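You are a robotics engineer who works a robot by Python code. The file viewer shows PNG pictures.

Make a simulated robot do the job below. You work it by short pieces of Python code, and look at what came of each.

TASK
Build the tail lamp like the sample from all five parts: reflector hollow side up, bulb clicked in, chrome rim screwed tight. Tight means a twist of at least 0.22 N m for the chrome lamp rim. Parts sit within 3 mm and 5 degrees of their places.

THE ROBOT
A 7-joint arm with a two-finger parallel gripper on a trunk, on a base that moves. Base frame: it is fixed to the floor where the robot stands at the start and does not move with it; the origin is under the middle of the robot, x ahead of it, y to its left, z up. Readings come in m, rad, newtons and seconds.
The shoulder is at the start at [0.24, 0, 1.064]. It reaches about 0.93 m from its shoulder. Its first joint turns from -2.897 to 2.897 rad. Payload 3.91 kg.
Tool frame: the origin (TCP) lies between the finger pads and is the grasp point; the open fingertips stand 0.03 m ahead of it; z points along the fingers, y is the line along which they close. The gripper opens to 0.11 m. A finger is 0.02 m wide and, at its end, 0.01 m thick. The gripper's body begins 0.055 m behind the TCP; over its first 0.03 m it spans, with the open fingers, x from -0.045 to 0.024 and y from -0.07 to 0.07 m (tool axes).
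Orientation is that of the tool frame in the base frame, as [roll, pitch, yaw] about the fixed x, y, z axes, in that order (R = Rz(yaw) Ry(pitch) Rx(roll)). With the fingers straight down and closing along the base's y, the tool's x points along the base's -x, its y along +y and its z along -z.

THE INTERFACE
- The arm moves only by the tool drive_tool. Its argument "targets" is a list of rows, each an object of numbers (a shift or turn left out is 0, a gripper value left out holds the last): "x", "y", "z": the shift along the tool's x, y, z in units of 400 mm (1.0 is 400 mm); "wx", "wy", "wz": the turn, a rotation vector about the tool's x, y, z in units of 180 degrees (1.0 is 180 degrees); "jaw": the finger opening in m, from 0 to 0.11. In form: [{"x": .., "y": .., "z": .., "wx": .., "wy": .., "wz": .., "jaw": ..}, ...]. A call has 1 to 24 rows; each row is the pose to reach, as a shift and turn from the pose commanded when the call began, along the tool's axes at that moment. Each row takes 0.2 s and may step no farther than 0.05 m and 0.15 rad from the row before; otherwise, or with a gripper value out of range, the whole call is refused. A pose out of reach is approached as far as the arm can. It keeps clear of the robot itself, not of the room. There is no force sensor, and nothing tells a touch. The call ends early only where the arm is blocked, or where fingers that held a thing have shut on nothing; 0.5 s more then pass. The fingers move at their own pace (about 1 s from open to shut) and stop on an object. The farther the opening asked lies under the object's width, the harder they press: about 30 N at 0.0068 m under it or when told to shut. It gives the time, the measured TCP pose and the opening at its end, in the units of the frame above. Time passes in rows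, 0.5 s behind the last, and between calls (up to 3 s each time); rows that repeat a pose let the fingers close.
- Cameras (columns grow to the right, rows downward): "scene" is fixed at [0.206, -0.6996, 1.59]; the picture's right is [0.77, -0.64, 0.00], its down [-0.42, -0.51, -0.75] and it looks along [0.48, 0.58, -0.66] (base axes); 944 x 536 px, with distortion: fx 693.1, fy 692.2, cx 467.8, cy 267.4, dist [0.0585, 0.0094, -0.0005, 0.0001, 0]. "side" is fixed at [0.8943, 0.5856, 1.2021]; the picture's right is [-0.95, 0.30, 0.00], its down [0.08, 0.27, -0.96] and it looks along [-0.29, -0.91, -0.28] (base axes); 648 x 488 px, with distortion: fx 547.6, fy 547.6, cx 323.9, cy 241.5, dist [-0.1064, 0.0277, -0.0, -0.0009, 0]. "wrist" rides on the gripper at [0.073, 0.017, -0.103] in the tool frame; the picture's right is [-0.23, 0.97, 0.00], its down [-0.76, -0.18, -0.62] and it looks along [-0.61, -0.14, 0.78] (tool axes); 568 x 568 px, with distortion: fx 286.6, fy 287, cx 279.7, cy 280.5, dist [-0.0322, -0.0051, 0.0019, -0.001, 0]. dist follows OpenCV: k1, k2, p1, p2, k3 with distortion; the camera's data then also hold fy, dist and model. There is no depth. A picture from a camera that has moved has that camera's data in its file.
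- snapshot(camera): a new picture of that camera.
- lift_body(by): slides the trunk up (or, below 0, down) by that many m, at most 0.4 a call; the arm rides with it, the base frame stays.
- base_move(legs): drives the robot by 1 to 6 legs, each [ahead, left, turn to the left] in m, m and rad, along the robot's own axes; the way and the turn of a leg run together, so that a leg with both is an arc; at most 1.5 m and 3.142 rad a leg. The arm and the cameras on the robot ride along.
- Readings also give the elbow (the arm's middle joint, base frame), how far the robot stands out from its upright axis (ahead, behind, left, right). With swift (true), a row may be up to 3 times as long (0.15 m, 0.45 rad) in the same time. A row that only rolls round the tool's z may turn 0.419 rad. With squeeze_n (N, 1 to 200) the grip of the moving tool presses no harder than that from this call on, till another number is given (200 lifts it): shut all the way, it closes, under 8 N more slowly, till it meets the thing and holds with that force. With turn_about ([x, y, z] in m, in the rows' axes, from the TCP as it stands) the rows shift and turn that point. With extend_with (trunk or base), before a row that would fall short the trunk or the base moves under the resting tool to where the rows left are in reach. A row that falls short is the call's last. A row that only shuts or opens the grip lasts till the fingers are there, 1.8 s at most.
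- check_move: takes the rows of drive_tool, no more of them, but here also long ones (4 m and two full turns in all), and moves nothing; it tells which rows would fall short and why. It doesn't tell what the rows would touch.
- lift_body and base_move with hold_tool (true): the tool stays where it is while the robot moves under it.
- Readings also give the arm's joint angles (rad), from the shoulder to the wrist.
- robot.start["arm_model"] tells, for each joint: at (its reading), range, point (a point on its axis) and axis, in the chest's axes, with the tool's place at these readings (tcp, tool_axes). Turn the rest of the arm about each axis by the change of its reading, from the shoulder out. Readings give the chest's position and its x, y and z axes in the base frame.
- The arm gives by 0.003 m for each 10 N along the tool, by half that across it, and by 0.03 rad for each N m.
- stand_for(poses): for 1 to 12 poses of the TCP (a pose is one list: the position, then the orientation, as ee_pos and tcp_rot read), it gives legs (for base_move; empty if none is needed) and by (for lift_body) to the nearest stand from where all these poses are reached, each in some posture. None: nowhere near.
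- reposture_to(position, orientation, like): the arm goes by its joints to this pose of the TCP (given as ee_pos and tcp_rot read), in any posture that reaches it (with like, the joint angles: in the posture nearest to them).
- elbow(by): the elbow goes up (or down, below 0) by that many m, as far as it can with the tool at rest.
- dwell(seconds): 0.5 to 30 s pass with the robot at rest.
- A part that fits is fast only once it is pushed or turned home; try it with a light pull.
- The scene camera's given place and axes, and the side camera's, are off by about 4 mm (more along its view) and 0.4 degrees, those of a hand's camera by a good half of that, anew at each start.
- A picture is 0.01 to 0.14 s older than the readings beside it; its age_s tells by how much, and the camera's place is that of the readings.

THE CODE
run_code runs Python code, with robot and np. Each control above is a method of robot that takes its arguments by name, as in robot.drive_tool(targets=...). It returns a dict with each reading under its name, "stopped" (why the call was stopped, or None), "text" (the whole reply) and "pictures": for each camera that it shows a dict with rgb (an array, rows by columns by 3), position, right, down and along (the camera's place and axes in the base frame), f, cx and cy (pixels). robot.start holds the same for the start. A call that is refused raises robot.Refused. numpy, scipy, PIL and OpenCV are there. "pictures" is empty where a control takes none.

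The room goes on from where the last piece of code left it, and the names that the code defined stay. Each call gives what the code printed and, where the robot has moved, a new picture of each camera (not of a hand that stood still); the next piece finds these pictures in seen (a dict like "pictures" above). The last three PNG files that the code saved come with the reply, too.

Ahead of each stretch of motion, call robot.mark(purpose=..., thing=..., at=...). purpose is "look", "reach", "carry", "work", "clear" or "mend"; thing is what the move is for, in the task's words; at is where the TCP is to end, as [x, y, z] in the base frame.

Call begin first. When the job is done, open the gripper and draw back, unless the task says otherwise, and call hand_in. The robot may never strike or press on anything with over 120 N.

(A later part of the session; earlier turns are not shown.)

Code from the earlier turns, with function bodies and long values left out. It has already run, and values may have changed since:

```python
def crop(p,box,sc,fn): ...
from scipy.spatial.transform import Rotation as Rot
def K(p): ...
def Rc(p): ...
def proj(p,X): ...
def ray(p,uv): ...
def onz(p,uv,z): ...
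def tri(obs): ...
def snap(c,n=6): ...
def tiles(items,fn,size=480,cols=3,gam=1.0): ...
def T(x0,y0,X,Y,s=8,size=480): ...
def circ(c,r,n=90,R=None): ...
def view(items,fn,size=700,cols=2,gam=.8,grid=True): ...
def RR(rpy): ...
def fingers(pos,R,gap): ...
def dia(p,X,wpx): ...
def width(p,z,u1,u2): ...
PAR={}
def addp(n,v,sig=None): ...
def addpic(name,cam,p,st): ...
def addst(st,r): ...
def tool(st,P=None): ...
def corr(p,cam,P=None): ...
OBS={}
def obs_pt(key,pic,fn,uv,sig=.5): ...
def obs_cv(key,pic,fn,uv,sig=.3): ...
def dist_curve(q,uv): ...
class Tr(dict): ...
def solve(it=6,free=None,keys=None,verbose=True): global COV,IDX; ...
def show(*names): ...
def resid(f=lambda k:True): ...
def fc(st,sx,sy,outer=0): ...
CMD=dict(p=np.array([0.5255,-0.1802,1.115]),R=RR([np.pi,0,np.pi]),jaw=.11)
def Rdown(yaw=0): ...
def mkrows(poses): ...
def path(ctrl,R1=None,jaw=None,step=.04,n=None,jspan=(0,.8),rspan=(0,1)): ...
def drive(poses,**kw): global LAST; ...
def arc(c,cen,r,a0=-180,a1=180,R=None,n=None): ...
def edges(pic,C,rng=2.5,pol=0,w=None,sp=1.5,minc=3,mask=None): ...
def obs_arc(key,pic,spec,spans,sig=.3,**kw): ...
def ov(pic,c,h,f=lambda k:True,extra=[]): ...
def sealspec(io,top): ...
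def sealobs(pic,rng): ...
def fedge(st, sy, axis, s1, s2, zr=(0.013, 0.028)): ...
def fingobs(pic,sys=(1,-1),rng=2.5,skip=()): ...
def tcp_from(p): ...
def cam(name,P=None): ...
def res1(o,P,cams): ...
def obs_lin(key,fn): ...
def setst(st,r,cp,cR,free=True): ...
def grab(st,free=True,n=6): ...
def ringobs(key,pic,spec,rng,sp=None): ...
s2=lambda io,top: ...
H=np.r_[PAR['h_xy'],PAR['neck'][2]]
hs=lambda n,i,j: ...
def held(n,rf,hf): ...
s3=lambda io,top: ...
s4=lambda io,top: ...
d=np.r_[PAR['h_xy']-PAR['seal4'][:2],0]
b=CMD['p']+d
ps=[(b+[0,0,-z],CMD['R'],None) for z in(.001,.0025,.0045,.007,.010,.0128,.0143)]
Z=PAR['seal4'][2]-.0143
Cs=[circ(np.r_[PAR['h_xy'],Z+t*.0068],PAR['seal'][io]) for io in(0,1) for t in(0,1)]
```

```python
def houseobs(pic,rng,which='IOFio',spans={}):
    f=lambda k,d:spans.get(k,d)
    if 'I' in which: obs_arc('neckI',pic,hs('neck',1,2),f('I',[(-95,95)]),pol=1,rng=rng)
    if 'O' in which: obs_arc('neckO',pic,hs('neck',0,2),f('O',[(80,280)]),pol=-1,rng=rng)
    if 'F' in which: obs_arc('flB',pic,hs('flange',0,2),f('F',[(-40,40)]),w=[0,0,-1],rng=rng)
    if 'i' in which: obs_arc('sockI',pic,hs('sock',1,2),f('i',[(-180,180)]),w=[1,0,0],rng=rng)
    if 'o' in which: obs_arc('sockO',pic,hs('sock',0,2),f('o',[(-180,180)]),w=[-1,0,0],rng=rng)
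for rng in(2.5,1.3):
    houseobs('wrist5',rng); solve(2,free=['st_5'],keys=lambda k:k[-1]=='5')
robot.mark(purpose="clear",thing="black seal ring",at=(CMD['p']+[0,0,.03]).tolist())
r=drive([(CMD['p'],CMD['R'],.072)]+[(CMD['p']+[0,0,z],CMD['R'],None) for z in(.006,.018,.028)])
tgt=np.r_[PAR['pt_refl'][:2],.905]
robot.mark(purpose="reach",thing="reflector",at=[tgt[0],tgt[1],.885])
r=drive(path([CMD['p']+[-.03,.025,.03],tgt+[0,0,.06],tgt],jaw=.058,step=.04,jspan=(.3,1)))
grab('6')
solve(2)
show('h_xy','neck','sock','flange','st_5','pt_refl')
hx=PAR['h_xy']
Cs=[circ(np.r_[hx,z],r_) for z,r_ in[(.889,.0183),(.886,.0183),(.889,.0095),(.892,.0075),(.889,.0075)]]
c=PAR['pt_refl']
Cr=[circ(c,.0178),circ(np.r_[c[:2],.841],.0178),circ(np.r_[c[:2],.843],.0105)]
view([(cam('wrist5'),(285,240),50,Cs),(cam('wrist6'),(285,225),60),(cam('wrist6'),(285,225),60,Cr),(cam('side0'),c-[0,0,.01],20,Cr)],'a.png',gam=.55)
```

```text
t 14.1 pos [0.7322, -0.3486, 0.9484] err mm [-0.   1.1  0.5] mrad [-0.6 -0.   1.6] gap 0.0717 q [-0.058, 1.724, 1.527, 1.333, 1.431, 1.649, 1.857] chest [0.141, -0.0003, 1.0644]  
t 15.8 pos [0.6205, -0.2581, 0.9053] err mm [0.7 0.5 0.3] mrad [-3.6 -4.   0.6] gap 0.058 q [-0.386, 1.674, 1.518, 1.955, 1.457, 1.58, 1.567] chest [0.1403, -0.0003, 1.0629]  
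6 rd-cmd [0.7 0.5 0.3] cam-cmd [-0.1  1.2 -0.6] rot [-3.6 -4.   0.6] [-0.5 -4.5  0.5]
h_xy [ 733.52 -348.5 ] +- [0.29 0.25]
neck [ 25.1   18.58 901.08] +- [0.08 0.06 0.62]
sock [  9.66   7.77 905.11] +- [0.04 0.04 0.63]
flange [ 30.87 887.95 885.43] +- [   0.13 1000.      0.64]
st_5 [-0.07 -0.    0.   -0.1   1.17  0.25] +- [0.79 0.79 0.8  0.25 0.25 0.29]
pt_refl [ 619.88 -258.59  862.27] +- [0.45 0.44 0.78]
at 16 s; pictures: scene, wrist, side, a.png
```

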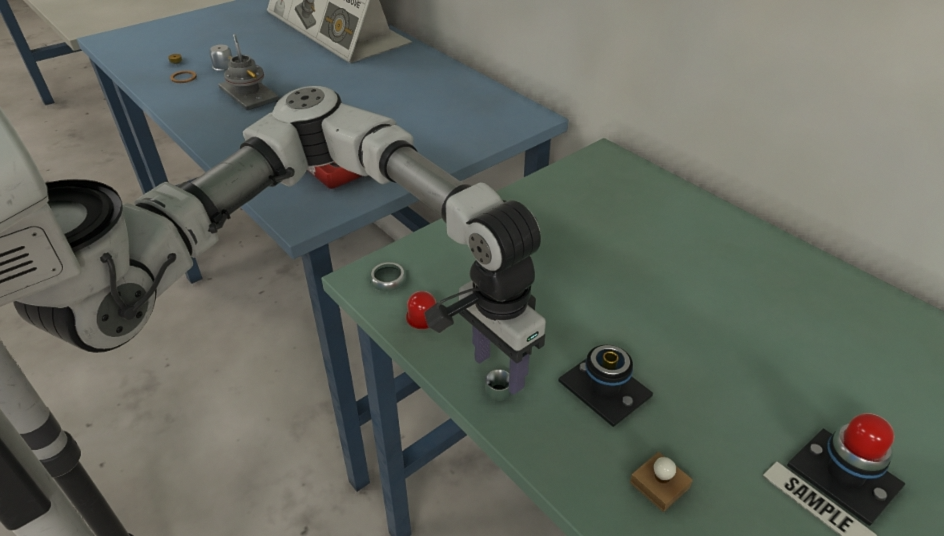

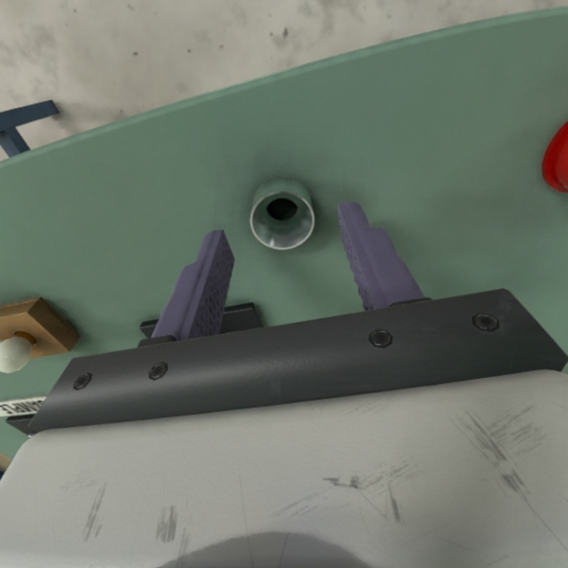

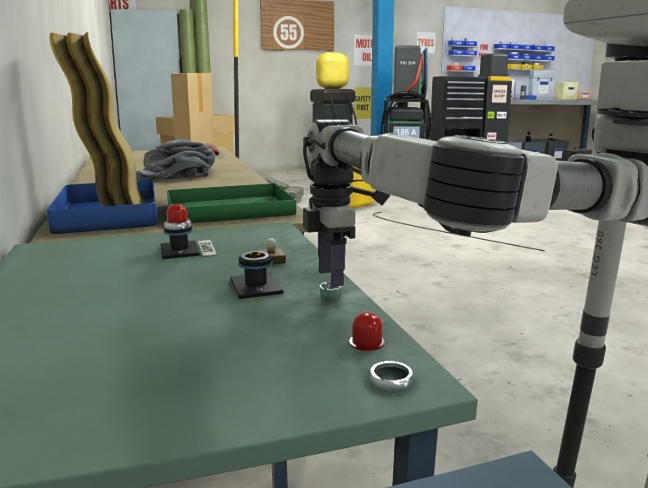

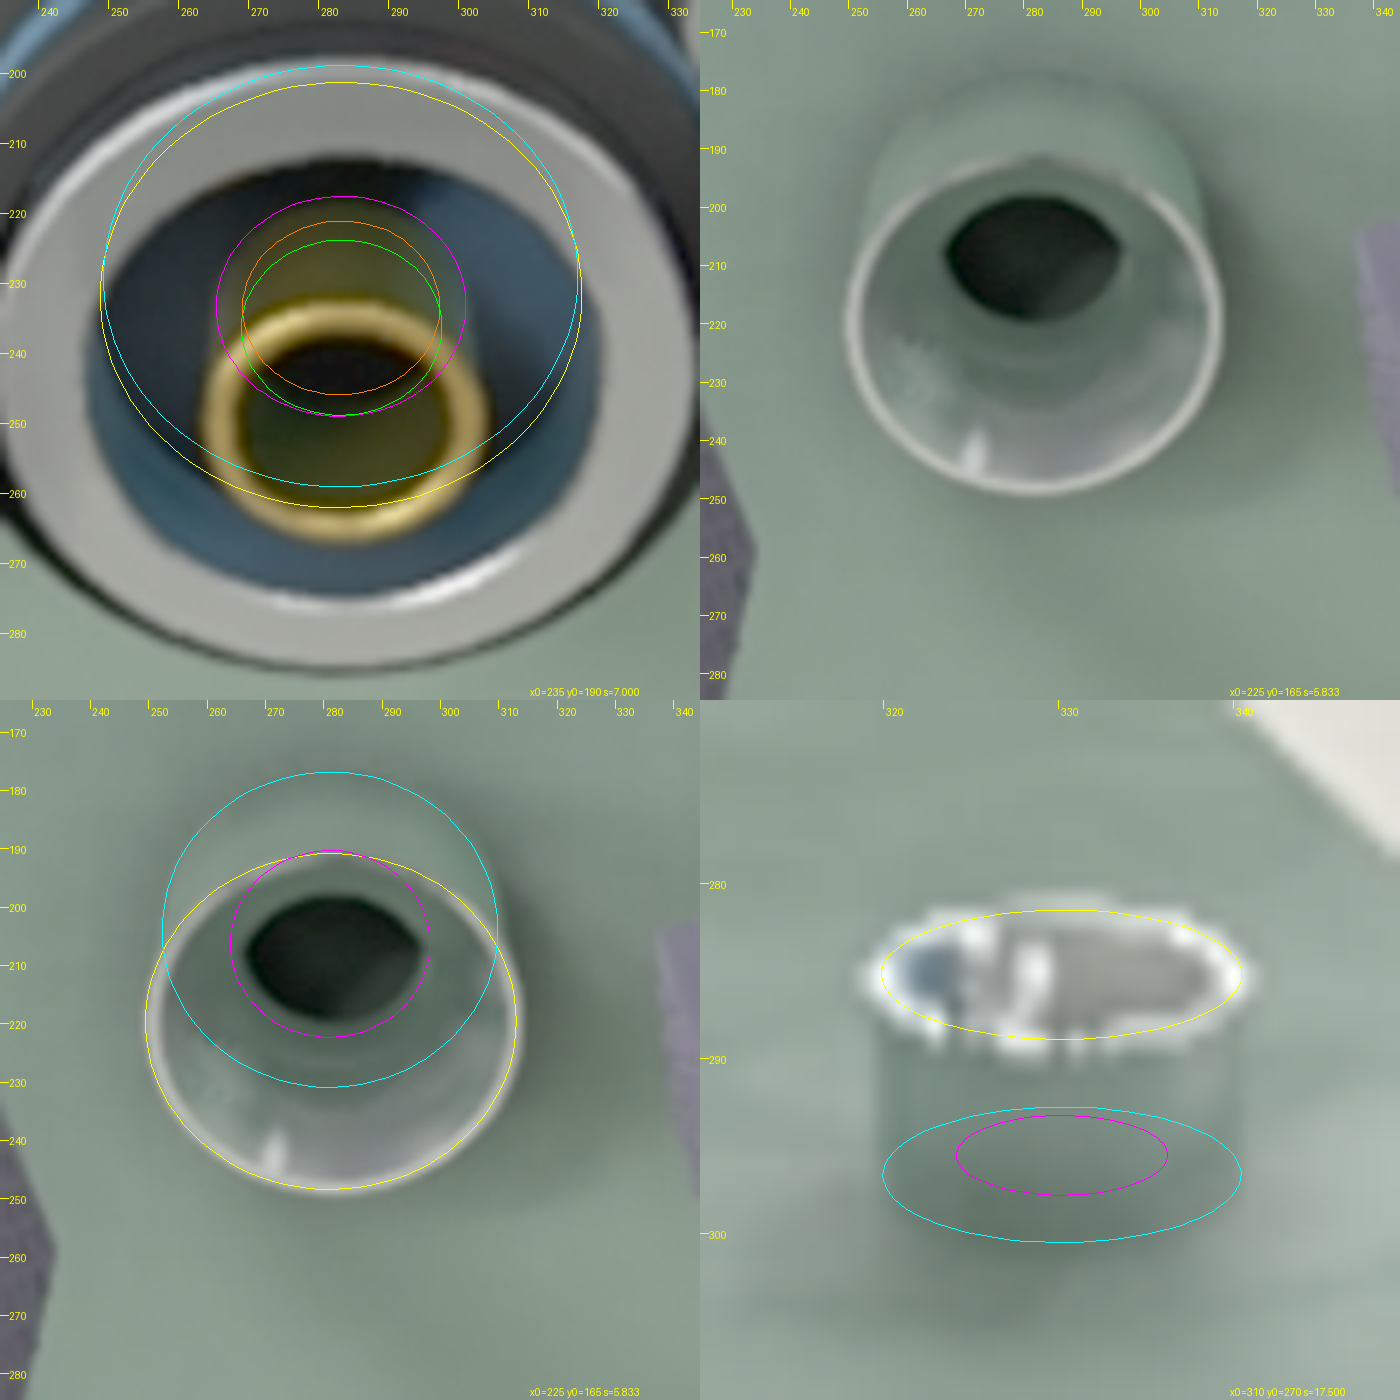

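```python
addp('refl_xy',PAR['pt_refl'][:2]); addp('refl',[.018,.0165,.0214])
rs=lambda io,top:(lambda P:(np.r_[P['refl_xy'],P['tz'][0]+top*P['refl'][2]],P['refl'][io],None))
obs_lin('refltie',lambda P:(P['pt_refl']-np.r_[P['refl_xy'],P['tz'][0]+P['refl'][2]])/.0002)
for rng in(2,1.2):
    obs_arc('reflO','wrist6',rs(0,1),[(20,340)],pol=-1,rng=rng)
    obs_arc('reflI','wrist6',rs(1,1),[(20,340)],pol=1,rng=rng)
    fingobs('wrist6'); fingobs('scene6',(1,),1.5)
    solve(2)
show('tz','refl_xy','refl','st_6','h_xy','fing')
t6,R6=tool('6'); g=np.r_[PAR['refl_xy'],PAR['tz'][0]+.0138+.03]; print(t6,g)
assert np.linalg.norm((g-t6)[:2])<.003
ps=path([CMD['p']+g-t6],n=3); ps.append((ps[-1][0],ps[-1][1],0.))
r=drive(ps,squeeze_n=15)
grab('7')
Cr=[circ(*rs(io,t)(PAR)[:2]) for io,t in[(0,1),(1,1),(0,0)]]
view([(cam('wrist7'),(285,235),60,Cr),(cam('side7'),c-[0,0,.01],20,Cr)],'a.png',gam=.7)
```

```text
tz [841.17] +- [0.59]
refl_xy [ 620.04 -258.41] +- [0.37 0.29]
refl [18.13 16.77 21.1 ] +- [0.1  0.09 0.59]
st_6 [ 0.01  0.03 -0.02  0.14  0.62 -0.19] +- [0.8  0.8  0.8  0.28 0.28 0.33]
h_xy [ 733.56 -348.46] +- [0.28 0.24]
fing [0.09 0.66 0.01] +- [0.1  0.09 0.49]
[ 0.61991091 -0.25800564  0.90480671] [ 0.62003583 -0.25840924  0.88496688]
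t 18.3 pos [0.6184, -0.2589, 0.885] err mm [-1.5  0.1 -0.2] mrad [-1.6 -2.   0.6] gap 0.034 q [-0.384, 1.653, 1.553, 1.96, 1.491, 1.555, 1.566] chest [0.1403, -0.0004, 1.0629]  
7 rd-cmd [-1.5  0.1 -0.2] cam-cmd [-0.2  1.5  0.3] rot [-1.6 -2.   0.6] [ 0.  -3.6  1.9]
at 18 s; pictures: scene, wrist, side, a.png
```

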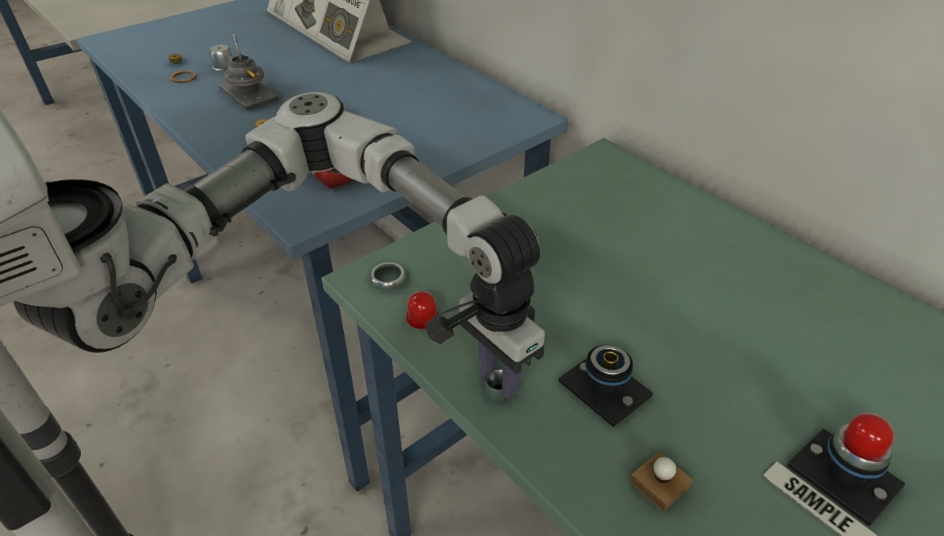

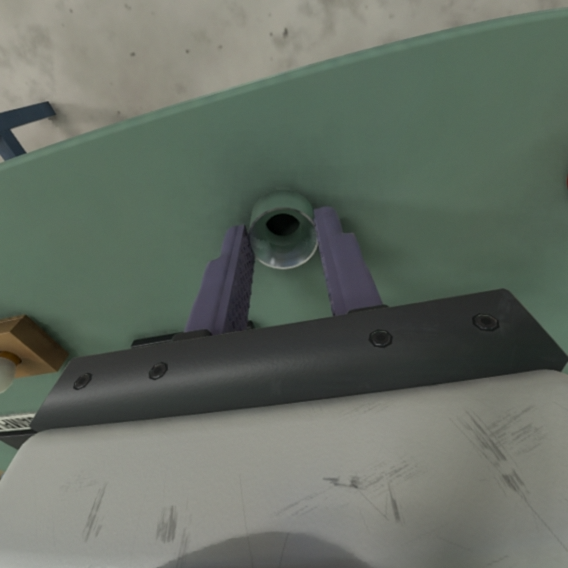

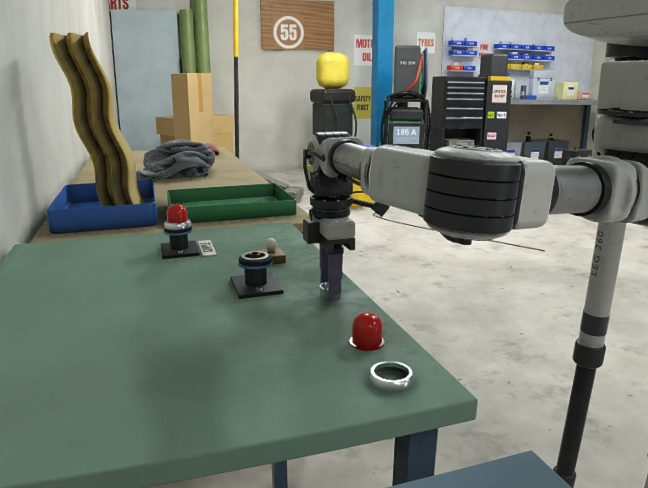

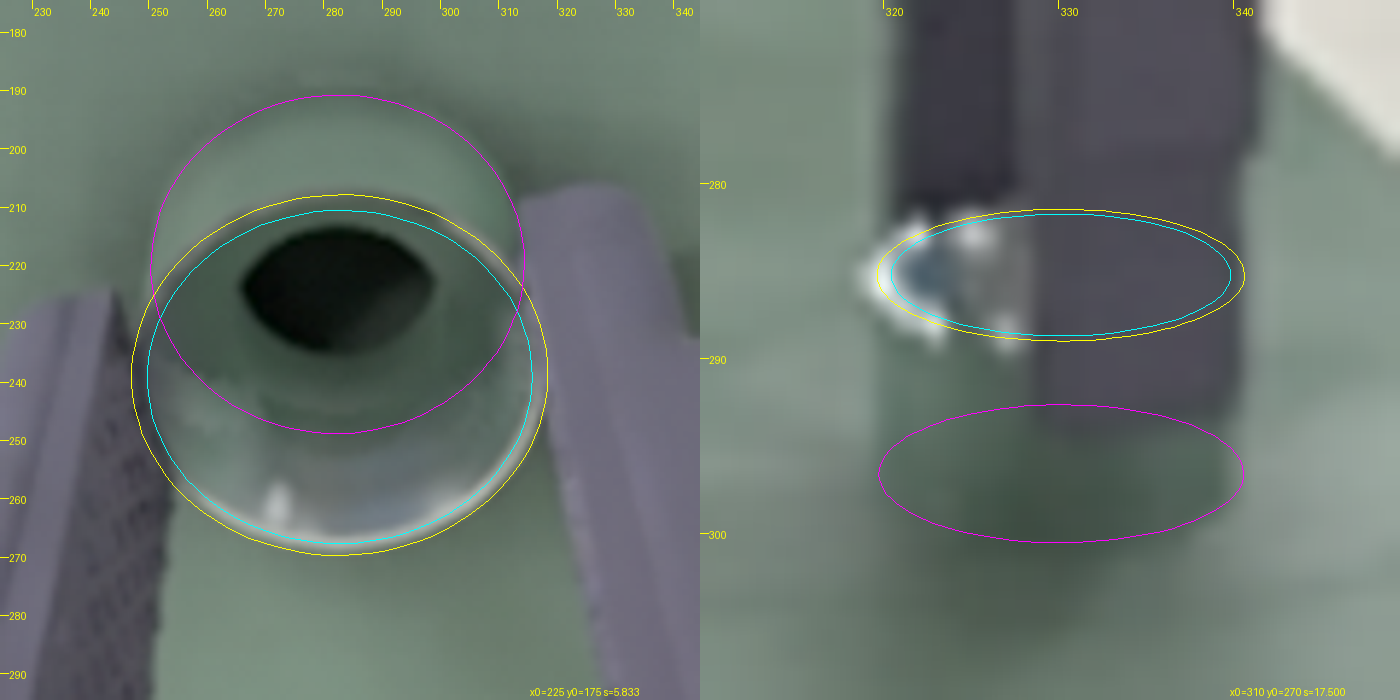

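```python
addp('refl7_xy',PAR['refl_xy'],.0005)
rs7=lambda io,top:(lambda P:(np.r_[P['refl7_xy'],P['tz'][0]+top*P['refl'][2]],P['refl'][io],None))
for rng in(2,1.2):
    obs_arc('reflO','wrist7',rs7(0,1),[(135,270)],pol=-1,rng=rng)
    obs_arc('reflI','wrist7',rs7(1,1),[(135,310)],pol=1,rng=rng)
    solve(2,free=['st_7','refl7_xy'],keys=lambda k:k[-1]=='7')
t7,R7=tool('7'); inh=R7.T@(np.r_[PAR['refl7_xy'],PAR['tz']]-t7); print('in hand',inh*1e3)
E_H=np.array([-.0002,.0013,-.0005])
tgt=np.r_[PAR['h_xy'],.909]-Rdown()@inh-E_H; print(tgt)
robot.mark(purpose="carry",thing="reflector",at=[tgt[0],tgt[1],.933])
ps=path([CMD['p']+[0,0,.10],tgt+[0,0,.05],tgt],step=.03)
print(np.round([p[0] for p in ps],3))
r=drive(ps)
grab('8')
t8,R8=tool('8'); b=t8+R8@inh
Ch=[circ(*hs(*a)(PAR)[:2]) for a in[('neck',0,2),('neck',1,2),('flange',0,2),('sock',0,2)]]
Cr=[circ(b,.0178),circ(b+[0,0,.0211],.0181)]
view([(cam('wrist8'),(285,215),70,Ch+Cr),(cam('wrist8'),(285,215),70),(cam('side8'),H+[0,0,.01],28,Cr),(cam('scene8'),H+[0,0,.01],35,Cr)],'a.png',gam=.7)
```

```text
in hand [ 0.01861427 -0.0133216  43.90370319]
[ 0.73377962 -0.34974357  0.9534037 ]
[[ 0.62  -0.259  0.891]
 [ 0.622 -0.261  0.908]
 [ 0.63  -0.267  0.932]
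 [ 0.645 -0.279  0.954]
 [ 0.663 -0.293  0.969]
 [ 0.684 -0.31   0.978]
 [ 0.706 -0.328  0.98 ]
 [ 0.726 -0.343  0.972]
 [ 0.733 -0.349  0.959]
 [ 0.734 -0.35   0.953]]
t 20.8 pos [0.7328, -0.3494, 0.9525] err mm [-1.   0.3 -0.9] mrad [-1.6 -4.   0.6] gap 0.034 q [-0.054, 1.728, 1.52, 1.325, 1.433, 1.656, 1.861] chest [0.1403, -0.0004, 1.0629]  
8 rd-cmd [-1.   0.3 -0.9] cam-cmd [-0.9  0.4 -0.3] rot [-1.6 -4.   0.6] [-0.3 -3.5  1.4]
at 21 s; pictures: scene, wrist, side, a.png
```

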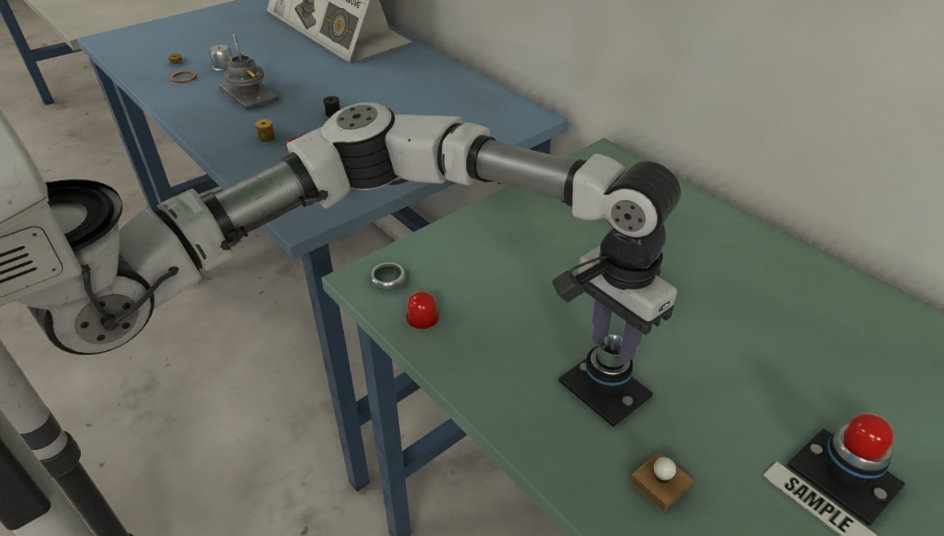

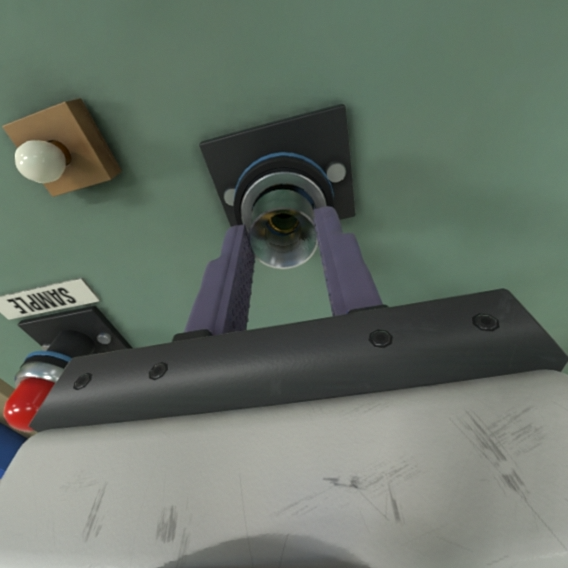

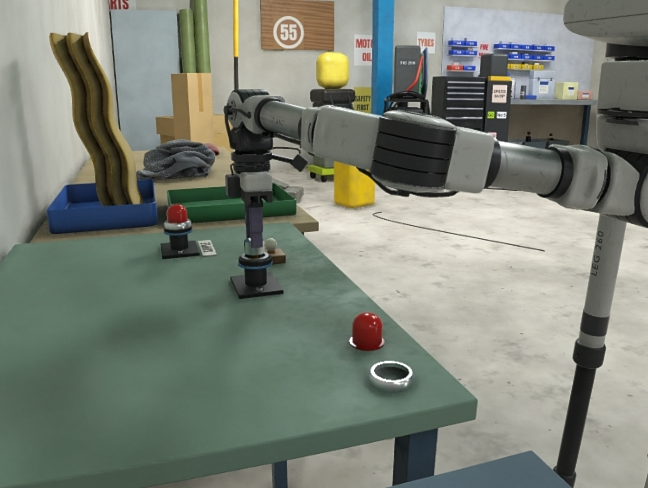

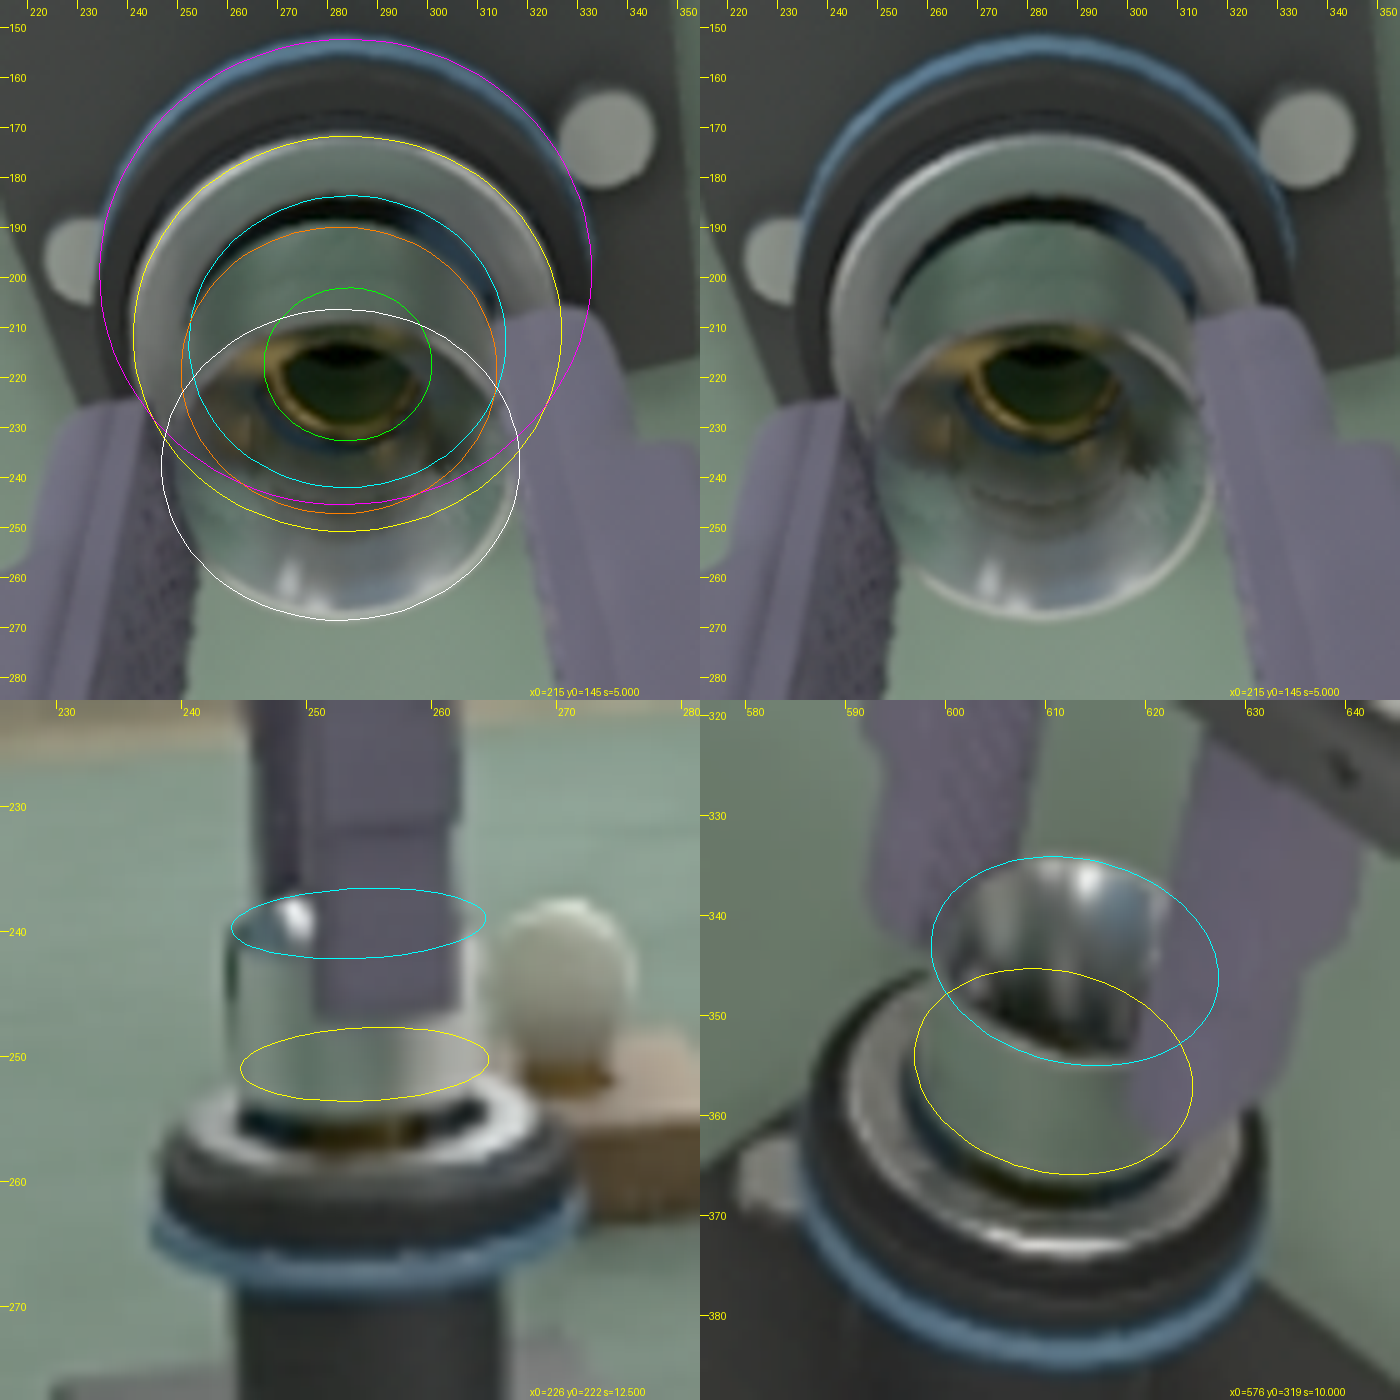

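```python
addp('refl8',np.r_[b-[0,0,.001],0,0],np.array([1,1,1,.005,.01])); addp('reflb',[.0178],.0005)
r8=lambda io,top:held('refl8',lambda P:(P['refl'][io] if top else P['reflb'][0]),lambda P:top*P['refl'][2])
for rng in(2.5,1.3):
    houseobs('wrist8',rng,'IOF',dict(I=[(-60,45)],O=[(-80,80)]))
    obs_arc('r8B','wrist8',r8(0,0),[(-45,45)],pol=-1,rng=rng)
    obs_arc('r8O','wrist8',r8(0,1),[(135,250)],pol=-1,rng=1.3)
    obs_arc('r8I','wrist8',r8(1,1),[(135,160),(200,260)],pol=1,rng=1.3)
    obs_arc('r8B','side8',r8(0,0),[(-70,70)],pol=-1,rng=1.5)
    obs_arc('r8B','scene8',r8(0,0),[(-75,35)],pol=-1,rng=1.5)
    fingobs('wrist8',skip=[(1,0,-1,1),(-1,0,1,1),(1,2,-1,-1),(-1,2,-1,1),(1,1,1,1),(-1,1,1,1)])
    solve(2,free=['refl8','st_8','reflb'],keys=lambda k:k[-1]=='8')
solve(3)
show('tz','h_xy','neck','refl','reflb','refl8','st_8'); print((PAR['refl8'][:3]-np.r_[PAR['h_xy'],PAR['neck'][2]])*1e3)
t8,R8=tool('8'); print(R8.T@(PAR['refl8'][:3]-t8)*1e3)
resid(lambda k:k[-1]=='8')
view([ov('wrist8',(285,215),70),ov('side8',H,28),ov('scene8',H,35)],'a.png',gam=.7)
```

```text
tz [840.99] +- [0.58]
h_xy [ 733.46 -348.51] +- [0.26 0.21]
neck [ 25.1   18.57 901.21] +- [0.06 0.05 0.6 ]
refl [18.1  16.75 21.75] +- [0.08 0.07 0.41]
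reflb [18.31] +- [0.23]
refl8 [ 733.94 -349.44  907.17   -2.15    1.53] +- [0.36 0.23 0.61 4.73 8.91]
st_8 [ 0.04 -0.06 -0.   -0.57  0.47 -0.92] +- [0.79 0.79 0.8  0.22 0.21 0.33]
[ 0.48366559 -0.92546495  5.96296356]
[-0.55783323 -0.12100586 45.30964486]
  rd8 3 mean 0.28 rms 0.41
  rw8 3 mean 0.06 rms 0.73
  rc8 3 mean -0.64 rms 0.72
  neckI@wrist8 40 mean -0.01 rms 0.22
  neckO@wrist8 82 mean -0.05 rms 0.16
  flB@wrist8 50 mean -0.01 rms 0.12
  r8B@wrist8 35 mean -0.02 rms 0.14
  r8O@wrist8 43 mean -0.02 rms 0.11
  r8I@wrist8 27 mean 0.02 rms 0.32
  r8B@side8 12 mean -0.12 rms 0.27
  r8B@scene8 17 mean 0.03 rms 0.10
  fe-1_2_1_-1@wrist8 6 mean 0.07 rms 0.54
at 21 s; pictures: a.png
```

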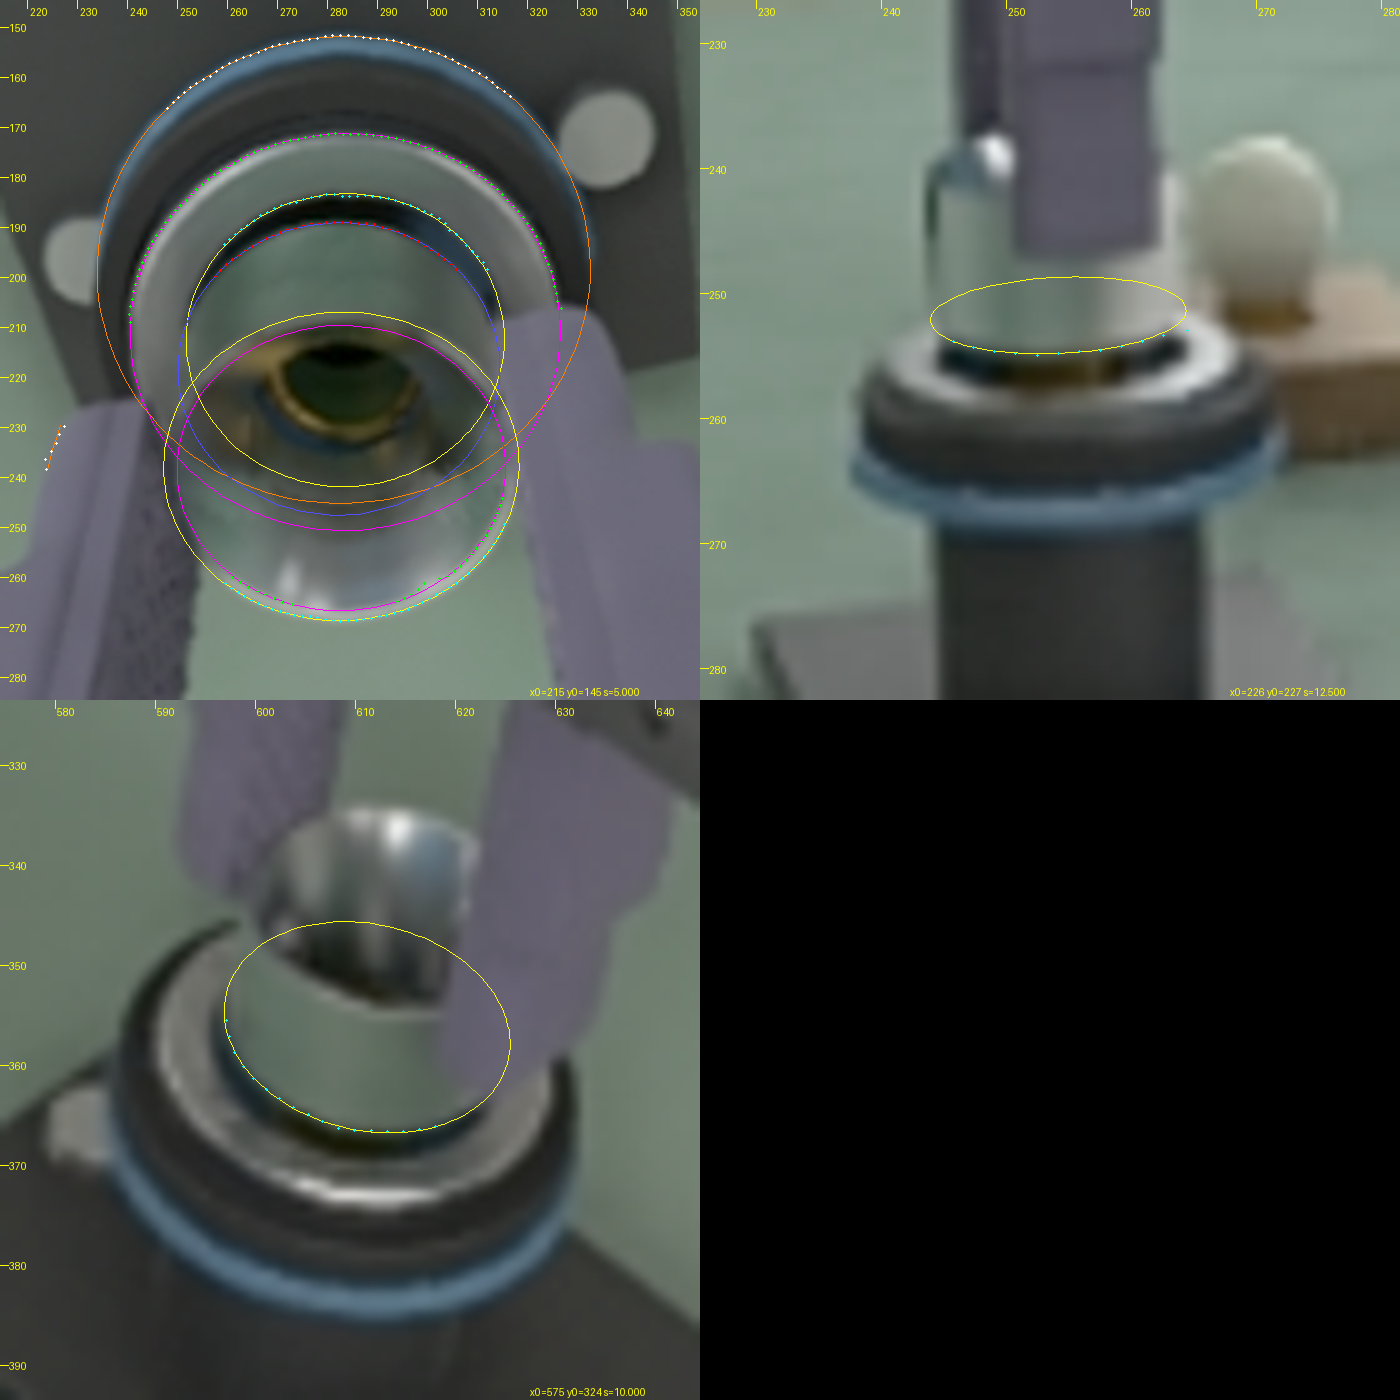

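```python
b=CMD['p']+[-.0006,.0009,0]
r=drive([(b+[0,0,-z],CMD['R'],None) for z in(.001,.003,.0055)])
grab('9')
inh=R8.T@(PAR['refl8'][:3]-t8)
def quick(st,which,spans={},rngs=(2.5,1.3)):
    for rng in rngs:
        houseobs('wrist'+st,rng,which,spans); solve(2,free=['st_'+st],keys=lambda k:k.endswith(st))
    return tool(st)
t9,R9=quick('9','OF',dict(O=[(-80,80)]))
b=t9+R9@inh; print((b-np.r_[PAR['h_xy'],PAR['neck'][2]])*1e3); show('st_9')
Cr=[circ(b,.0181),circ(b+[0,0,.0218],.0181)]
view([(cam('wrist9'),(285,215),70,Cr),(cam('wrist9'),(285,215),70),(cam('side9'),H+[0,0,.01],28,Cr),(cam('scene9'),H+[0,0,.01],35,Cr)],'a.png',gam=.7)
```

```text
t 21.7 pos [0.7332, -0.3492, 0.9465] err mm [ 0.  -0.4 -1.4] mrad [-1.6 -2.   0.6] gap 0.034 q [-0.059, 1.721, 1.524, 1.332, 1.438, 1.651, 1.859] chest [0.1404, -0.0004, 1.0629]  
9 rd-cmd [ 0.  -0.4 -1.4] cam-cmd [0.1 2.2 0.4] rot [-1.6 -2.   0.6] [ 1.3 -1.2  1.8]
[0.20515792 0.49104404 0.65686655]
st_9 [ 0.03  0.    0.   -0.15  0.95 -0.73] +- [0.79 0.79 0.8  0.11 0.09 0.33]
at 22 s; pictures: scene, wrist, side, a.png
```

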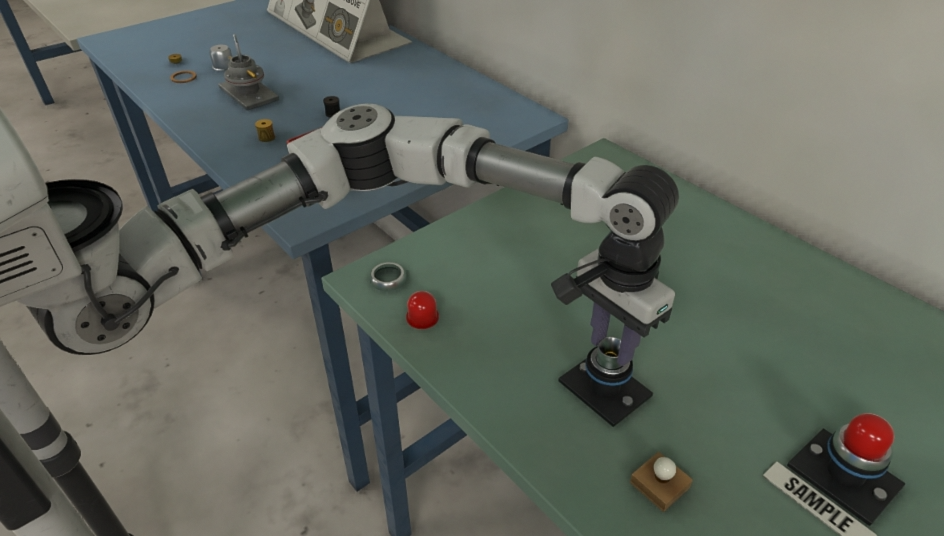

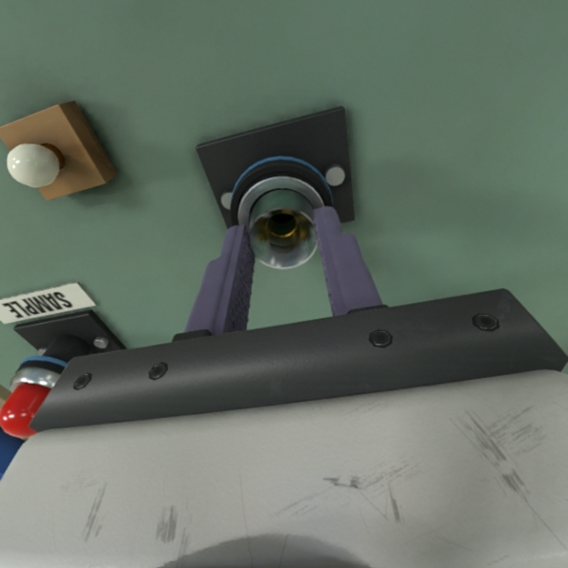

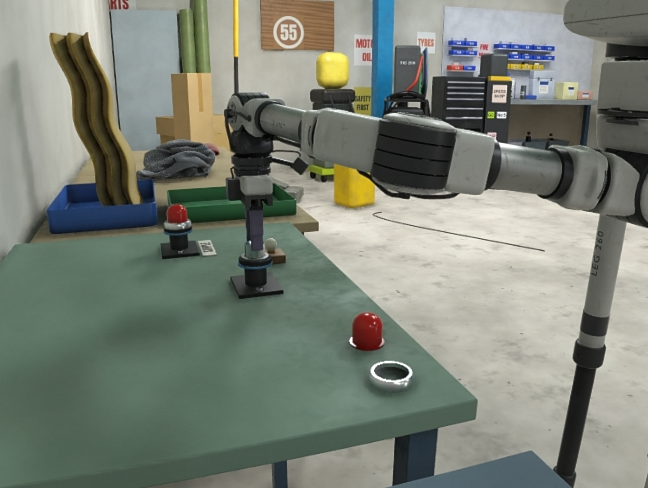

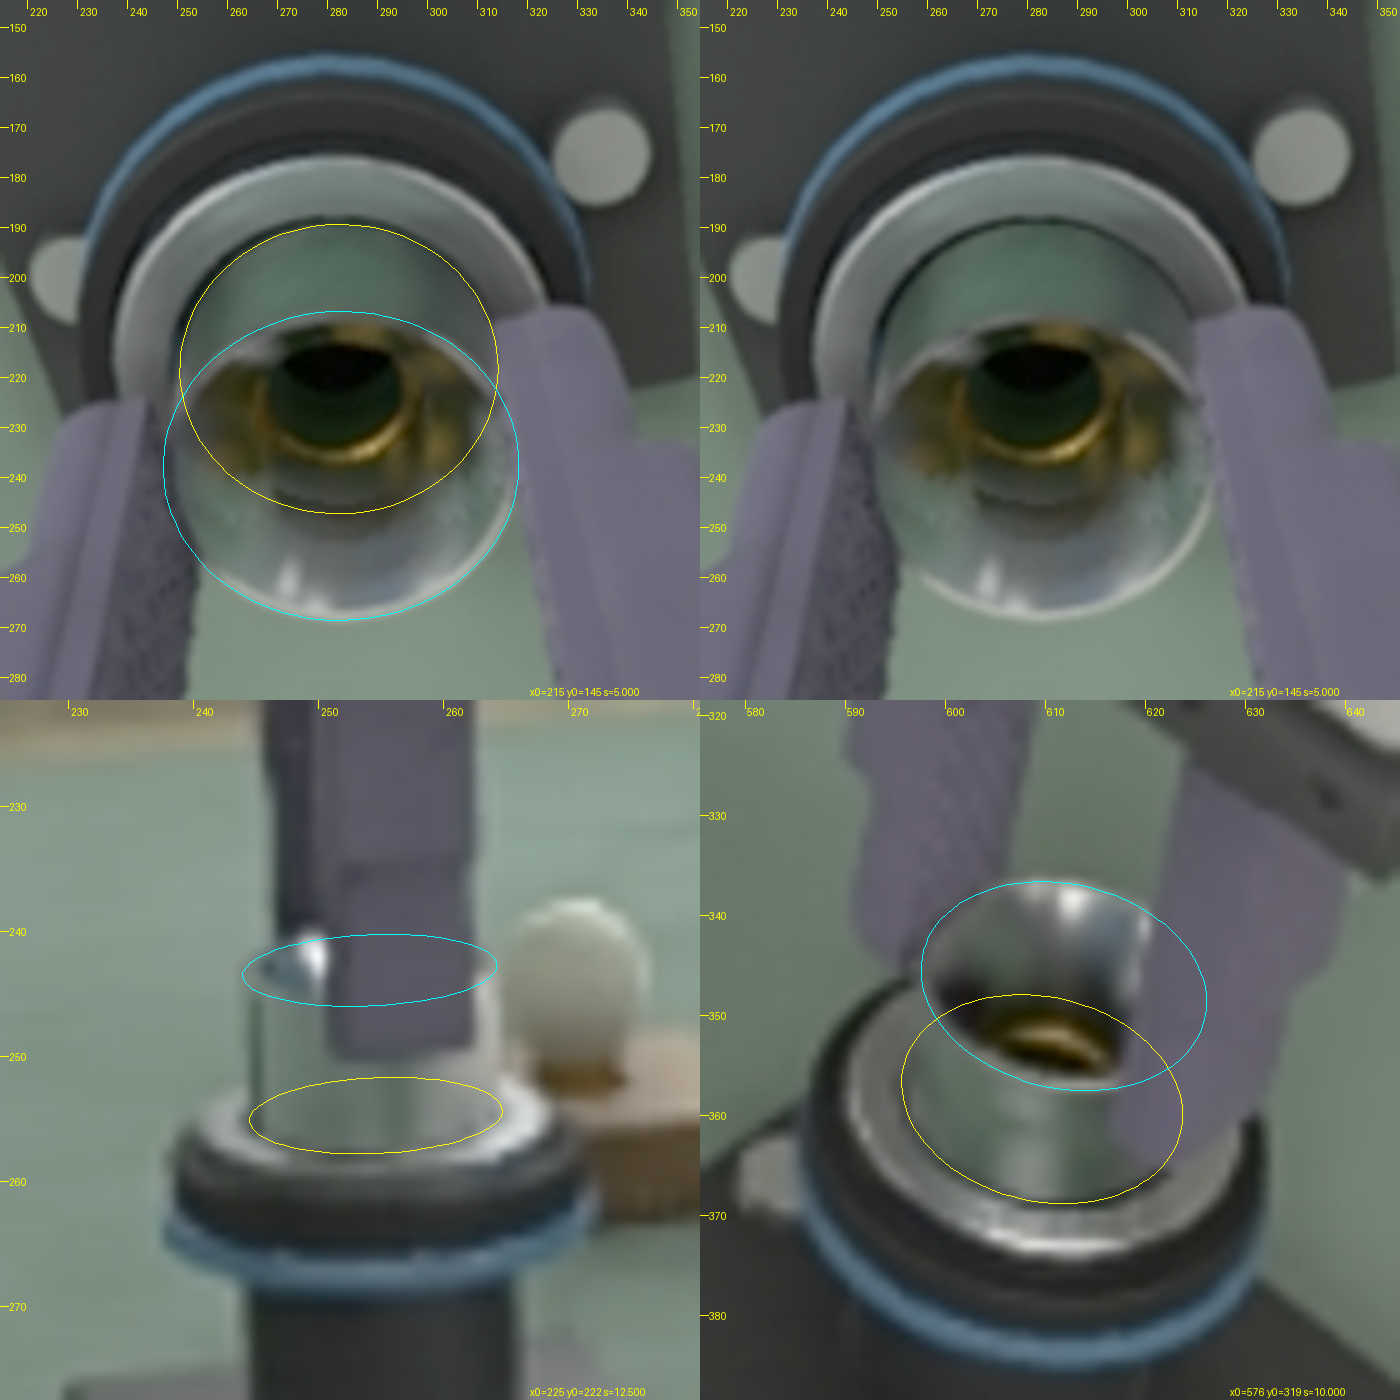

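```python
b=CMD['p']+[-.0001,-.0005,0]
r=drive([(b+[0,0,-z],CMD['R'],None) for z in(.0004,.0015,.0035,.0065,.0095,.012,.013)])
grab('10',free=False)
t,R=quick('10','OF',dict(O=[(-70,70)]))
b=t+R@inh; print((b-np.r_[PAR['h_xy'],PAR['neck'][2]])*1e3); show('st_10')
Cr=[circ(b,.0181),circ(b+[0,0,.0218],.0181)]
view([(cam('wrist10'),(285,215),70,Cr),(cam('wrist10'),(285,215),70),(cam('side10'),H+[0,0,.01],28,Cr),(cam('scene10'),H+[0,0,.01],35,Cr)],'a.png',gam=.7)
B=PAR['pt_bulb']
view([(cam('wrist8'),B,50),(cam('side0'),B,16),(cam('scene0'),B,25),(cam('wrist0'),B,20)],'b.png',gam=.7)
```

```text
t 23.4 pos [0.7331, -0.3484, 0.9338] err mm [ 0.   0.9 -1.1] mrad [-1.6 -4.   0.6] gap 0.0338 q [-0.058, 1.705, 1.538, 1.339, 1.45, 1.632, 1.855] chest [0.1403, -0.0004, 1.0629]  
10 rd-cmd [ 0.   0.9 -1.1] cam-cmd [-1.   1.   0.3] rot [-1.6 -4.   0.6] [-0.8 -3.   1.4]
[  0.40195891  -0.69121765 -11.99370418]
st_10 [-0.06 -0.06 -0.    0.06  0.32 -0.38] +- [0.8  0.79 0.8  0.14 0.09 0.42]
at 23 s; pictures: scene, wrist, side, a.png, b.png
```

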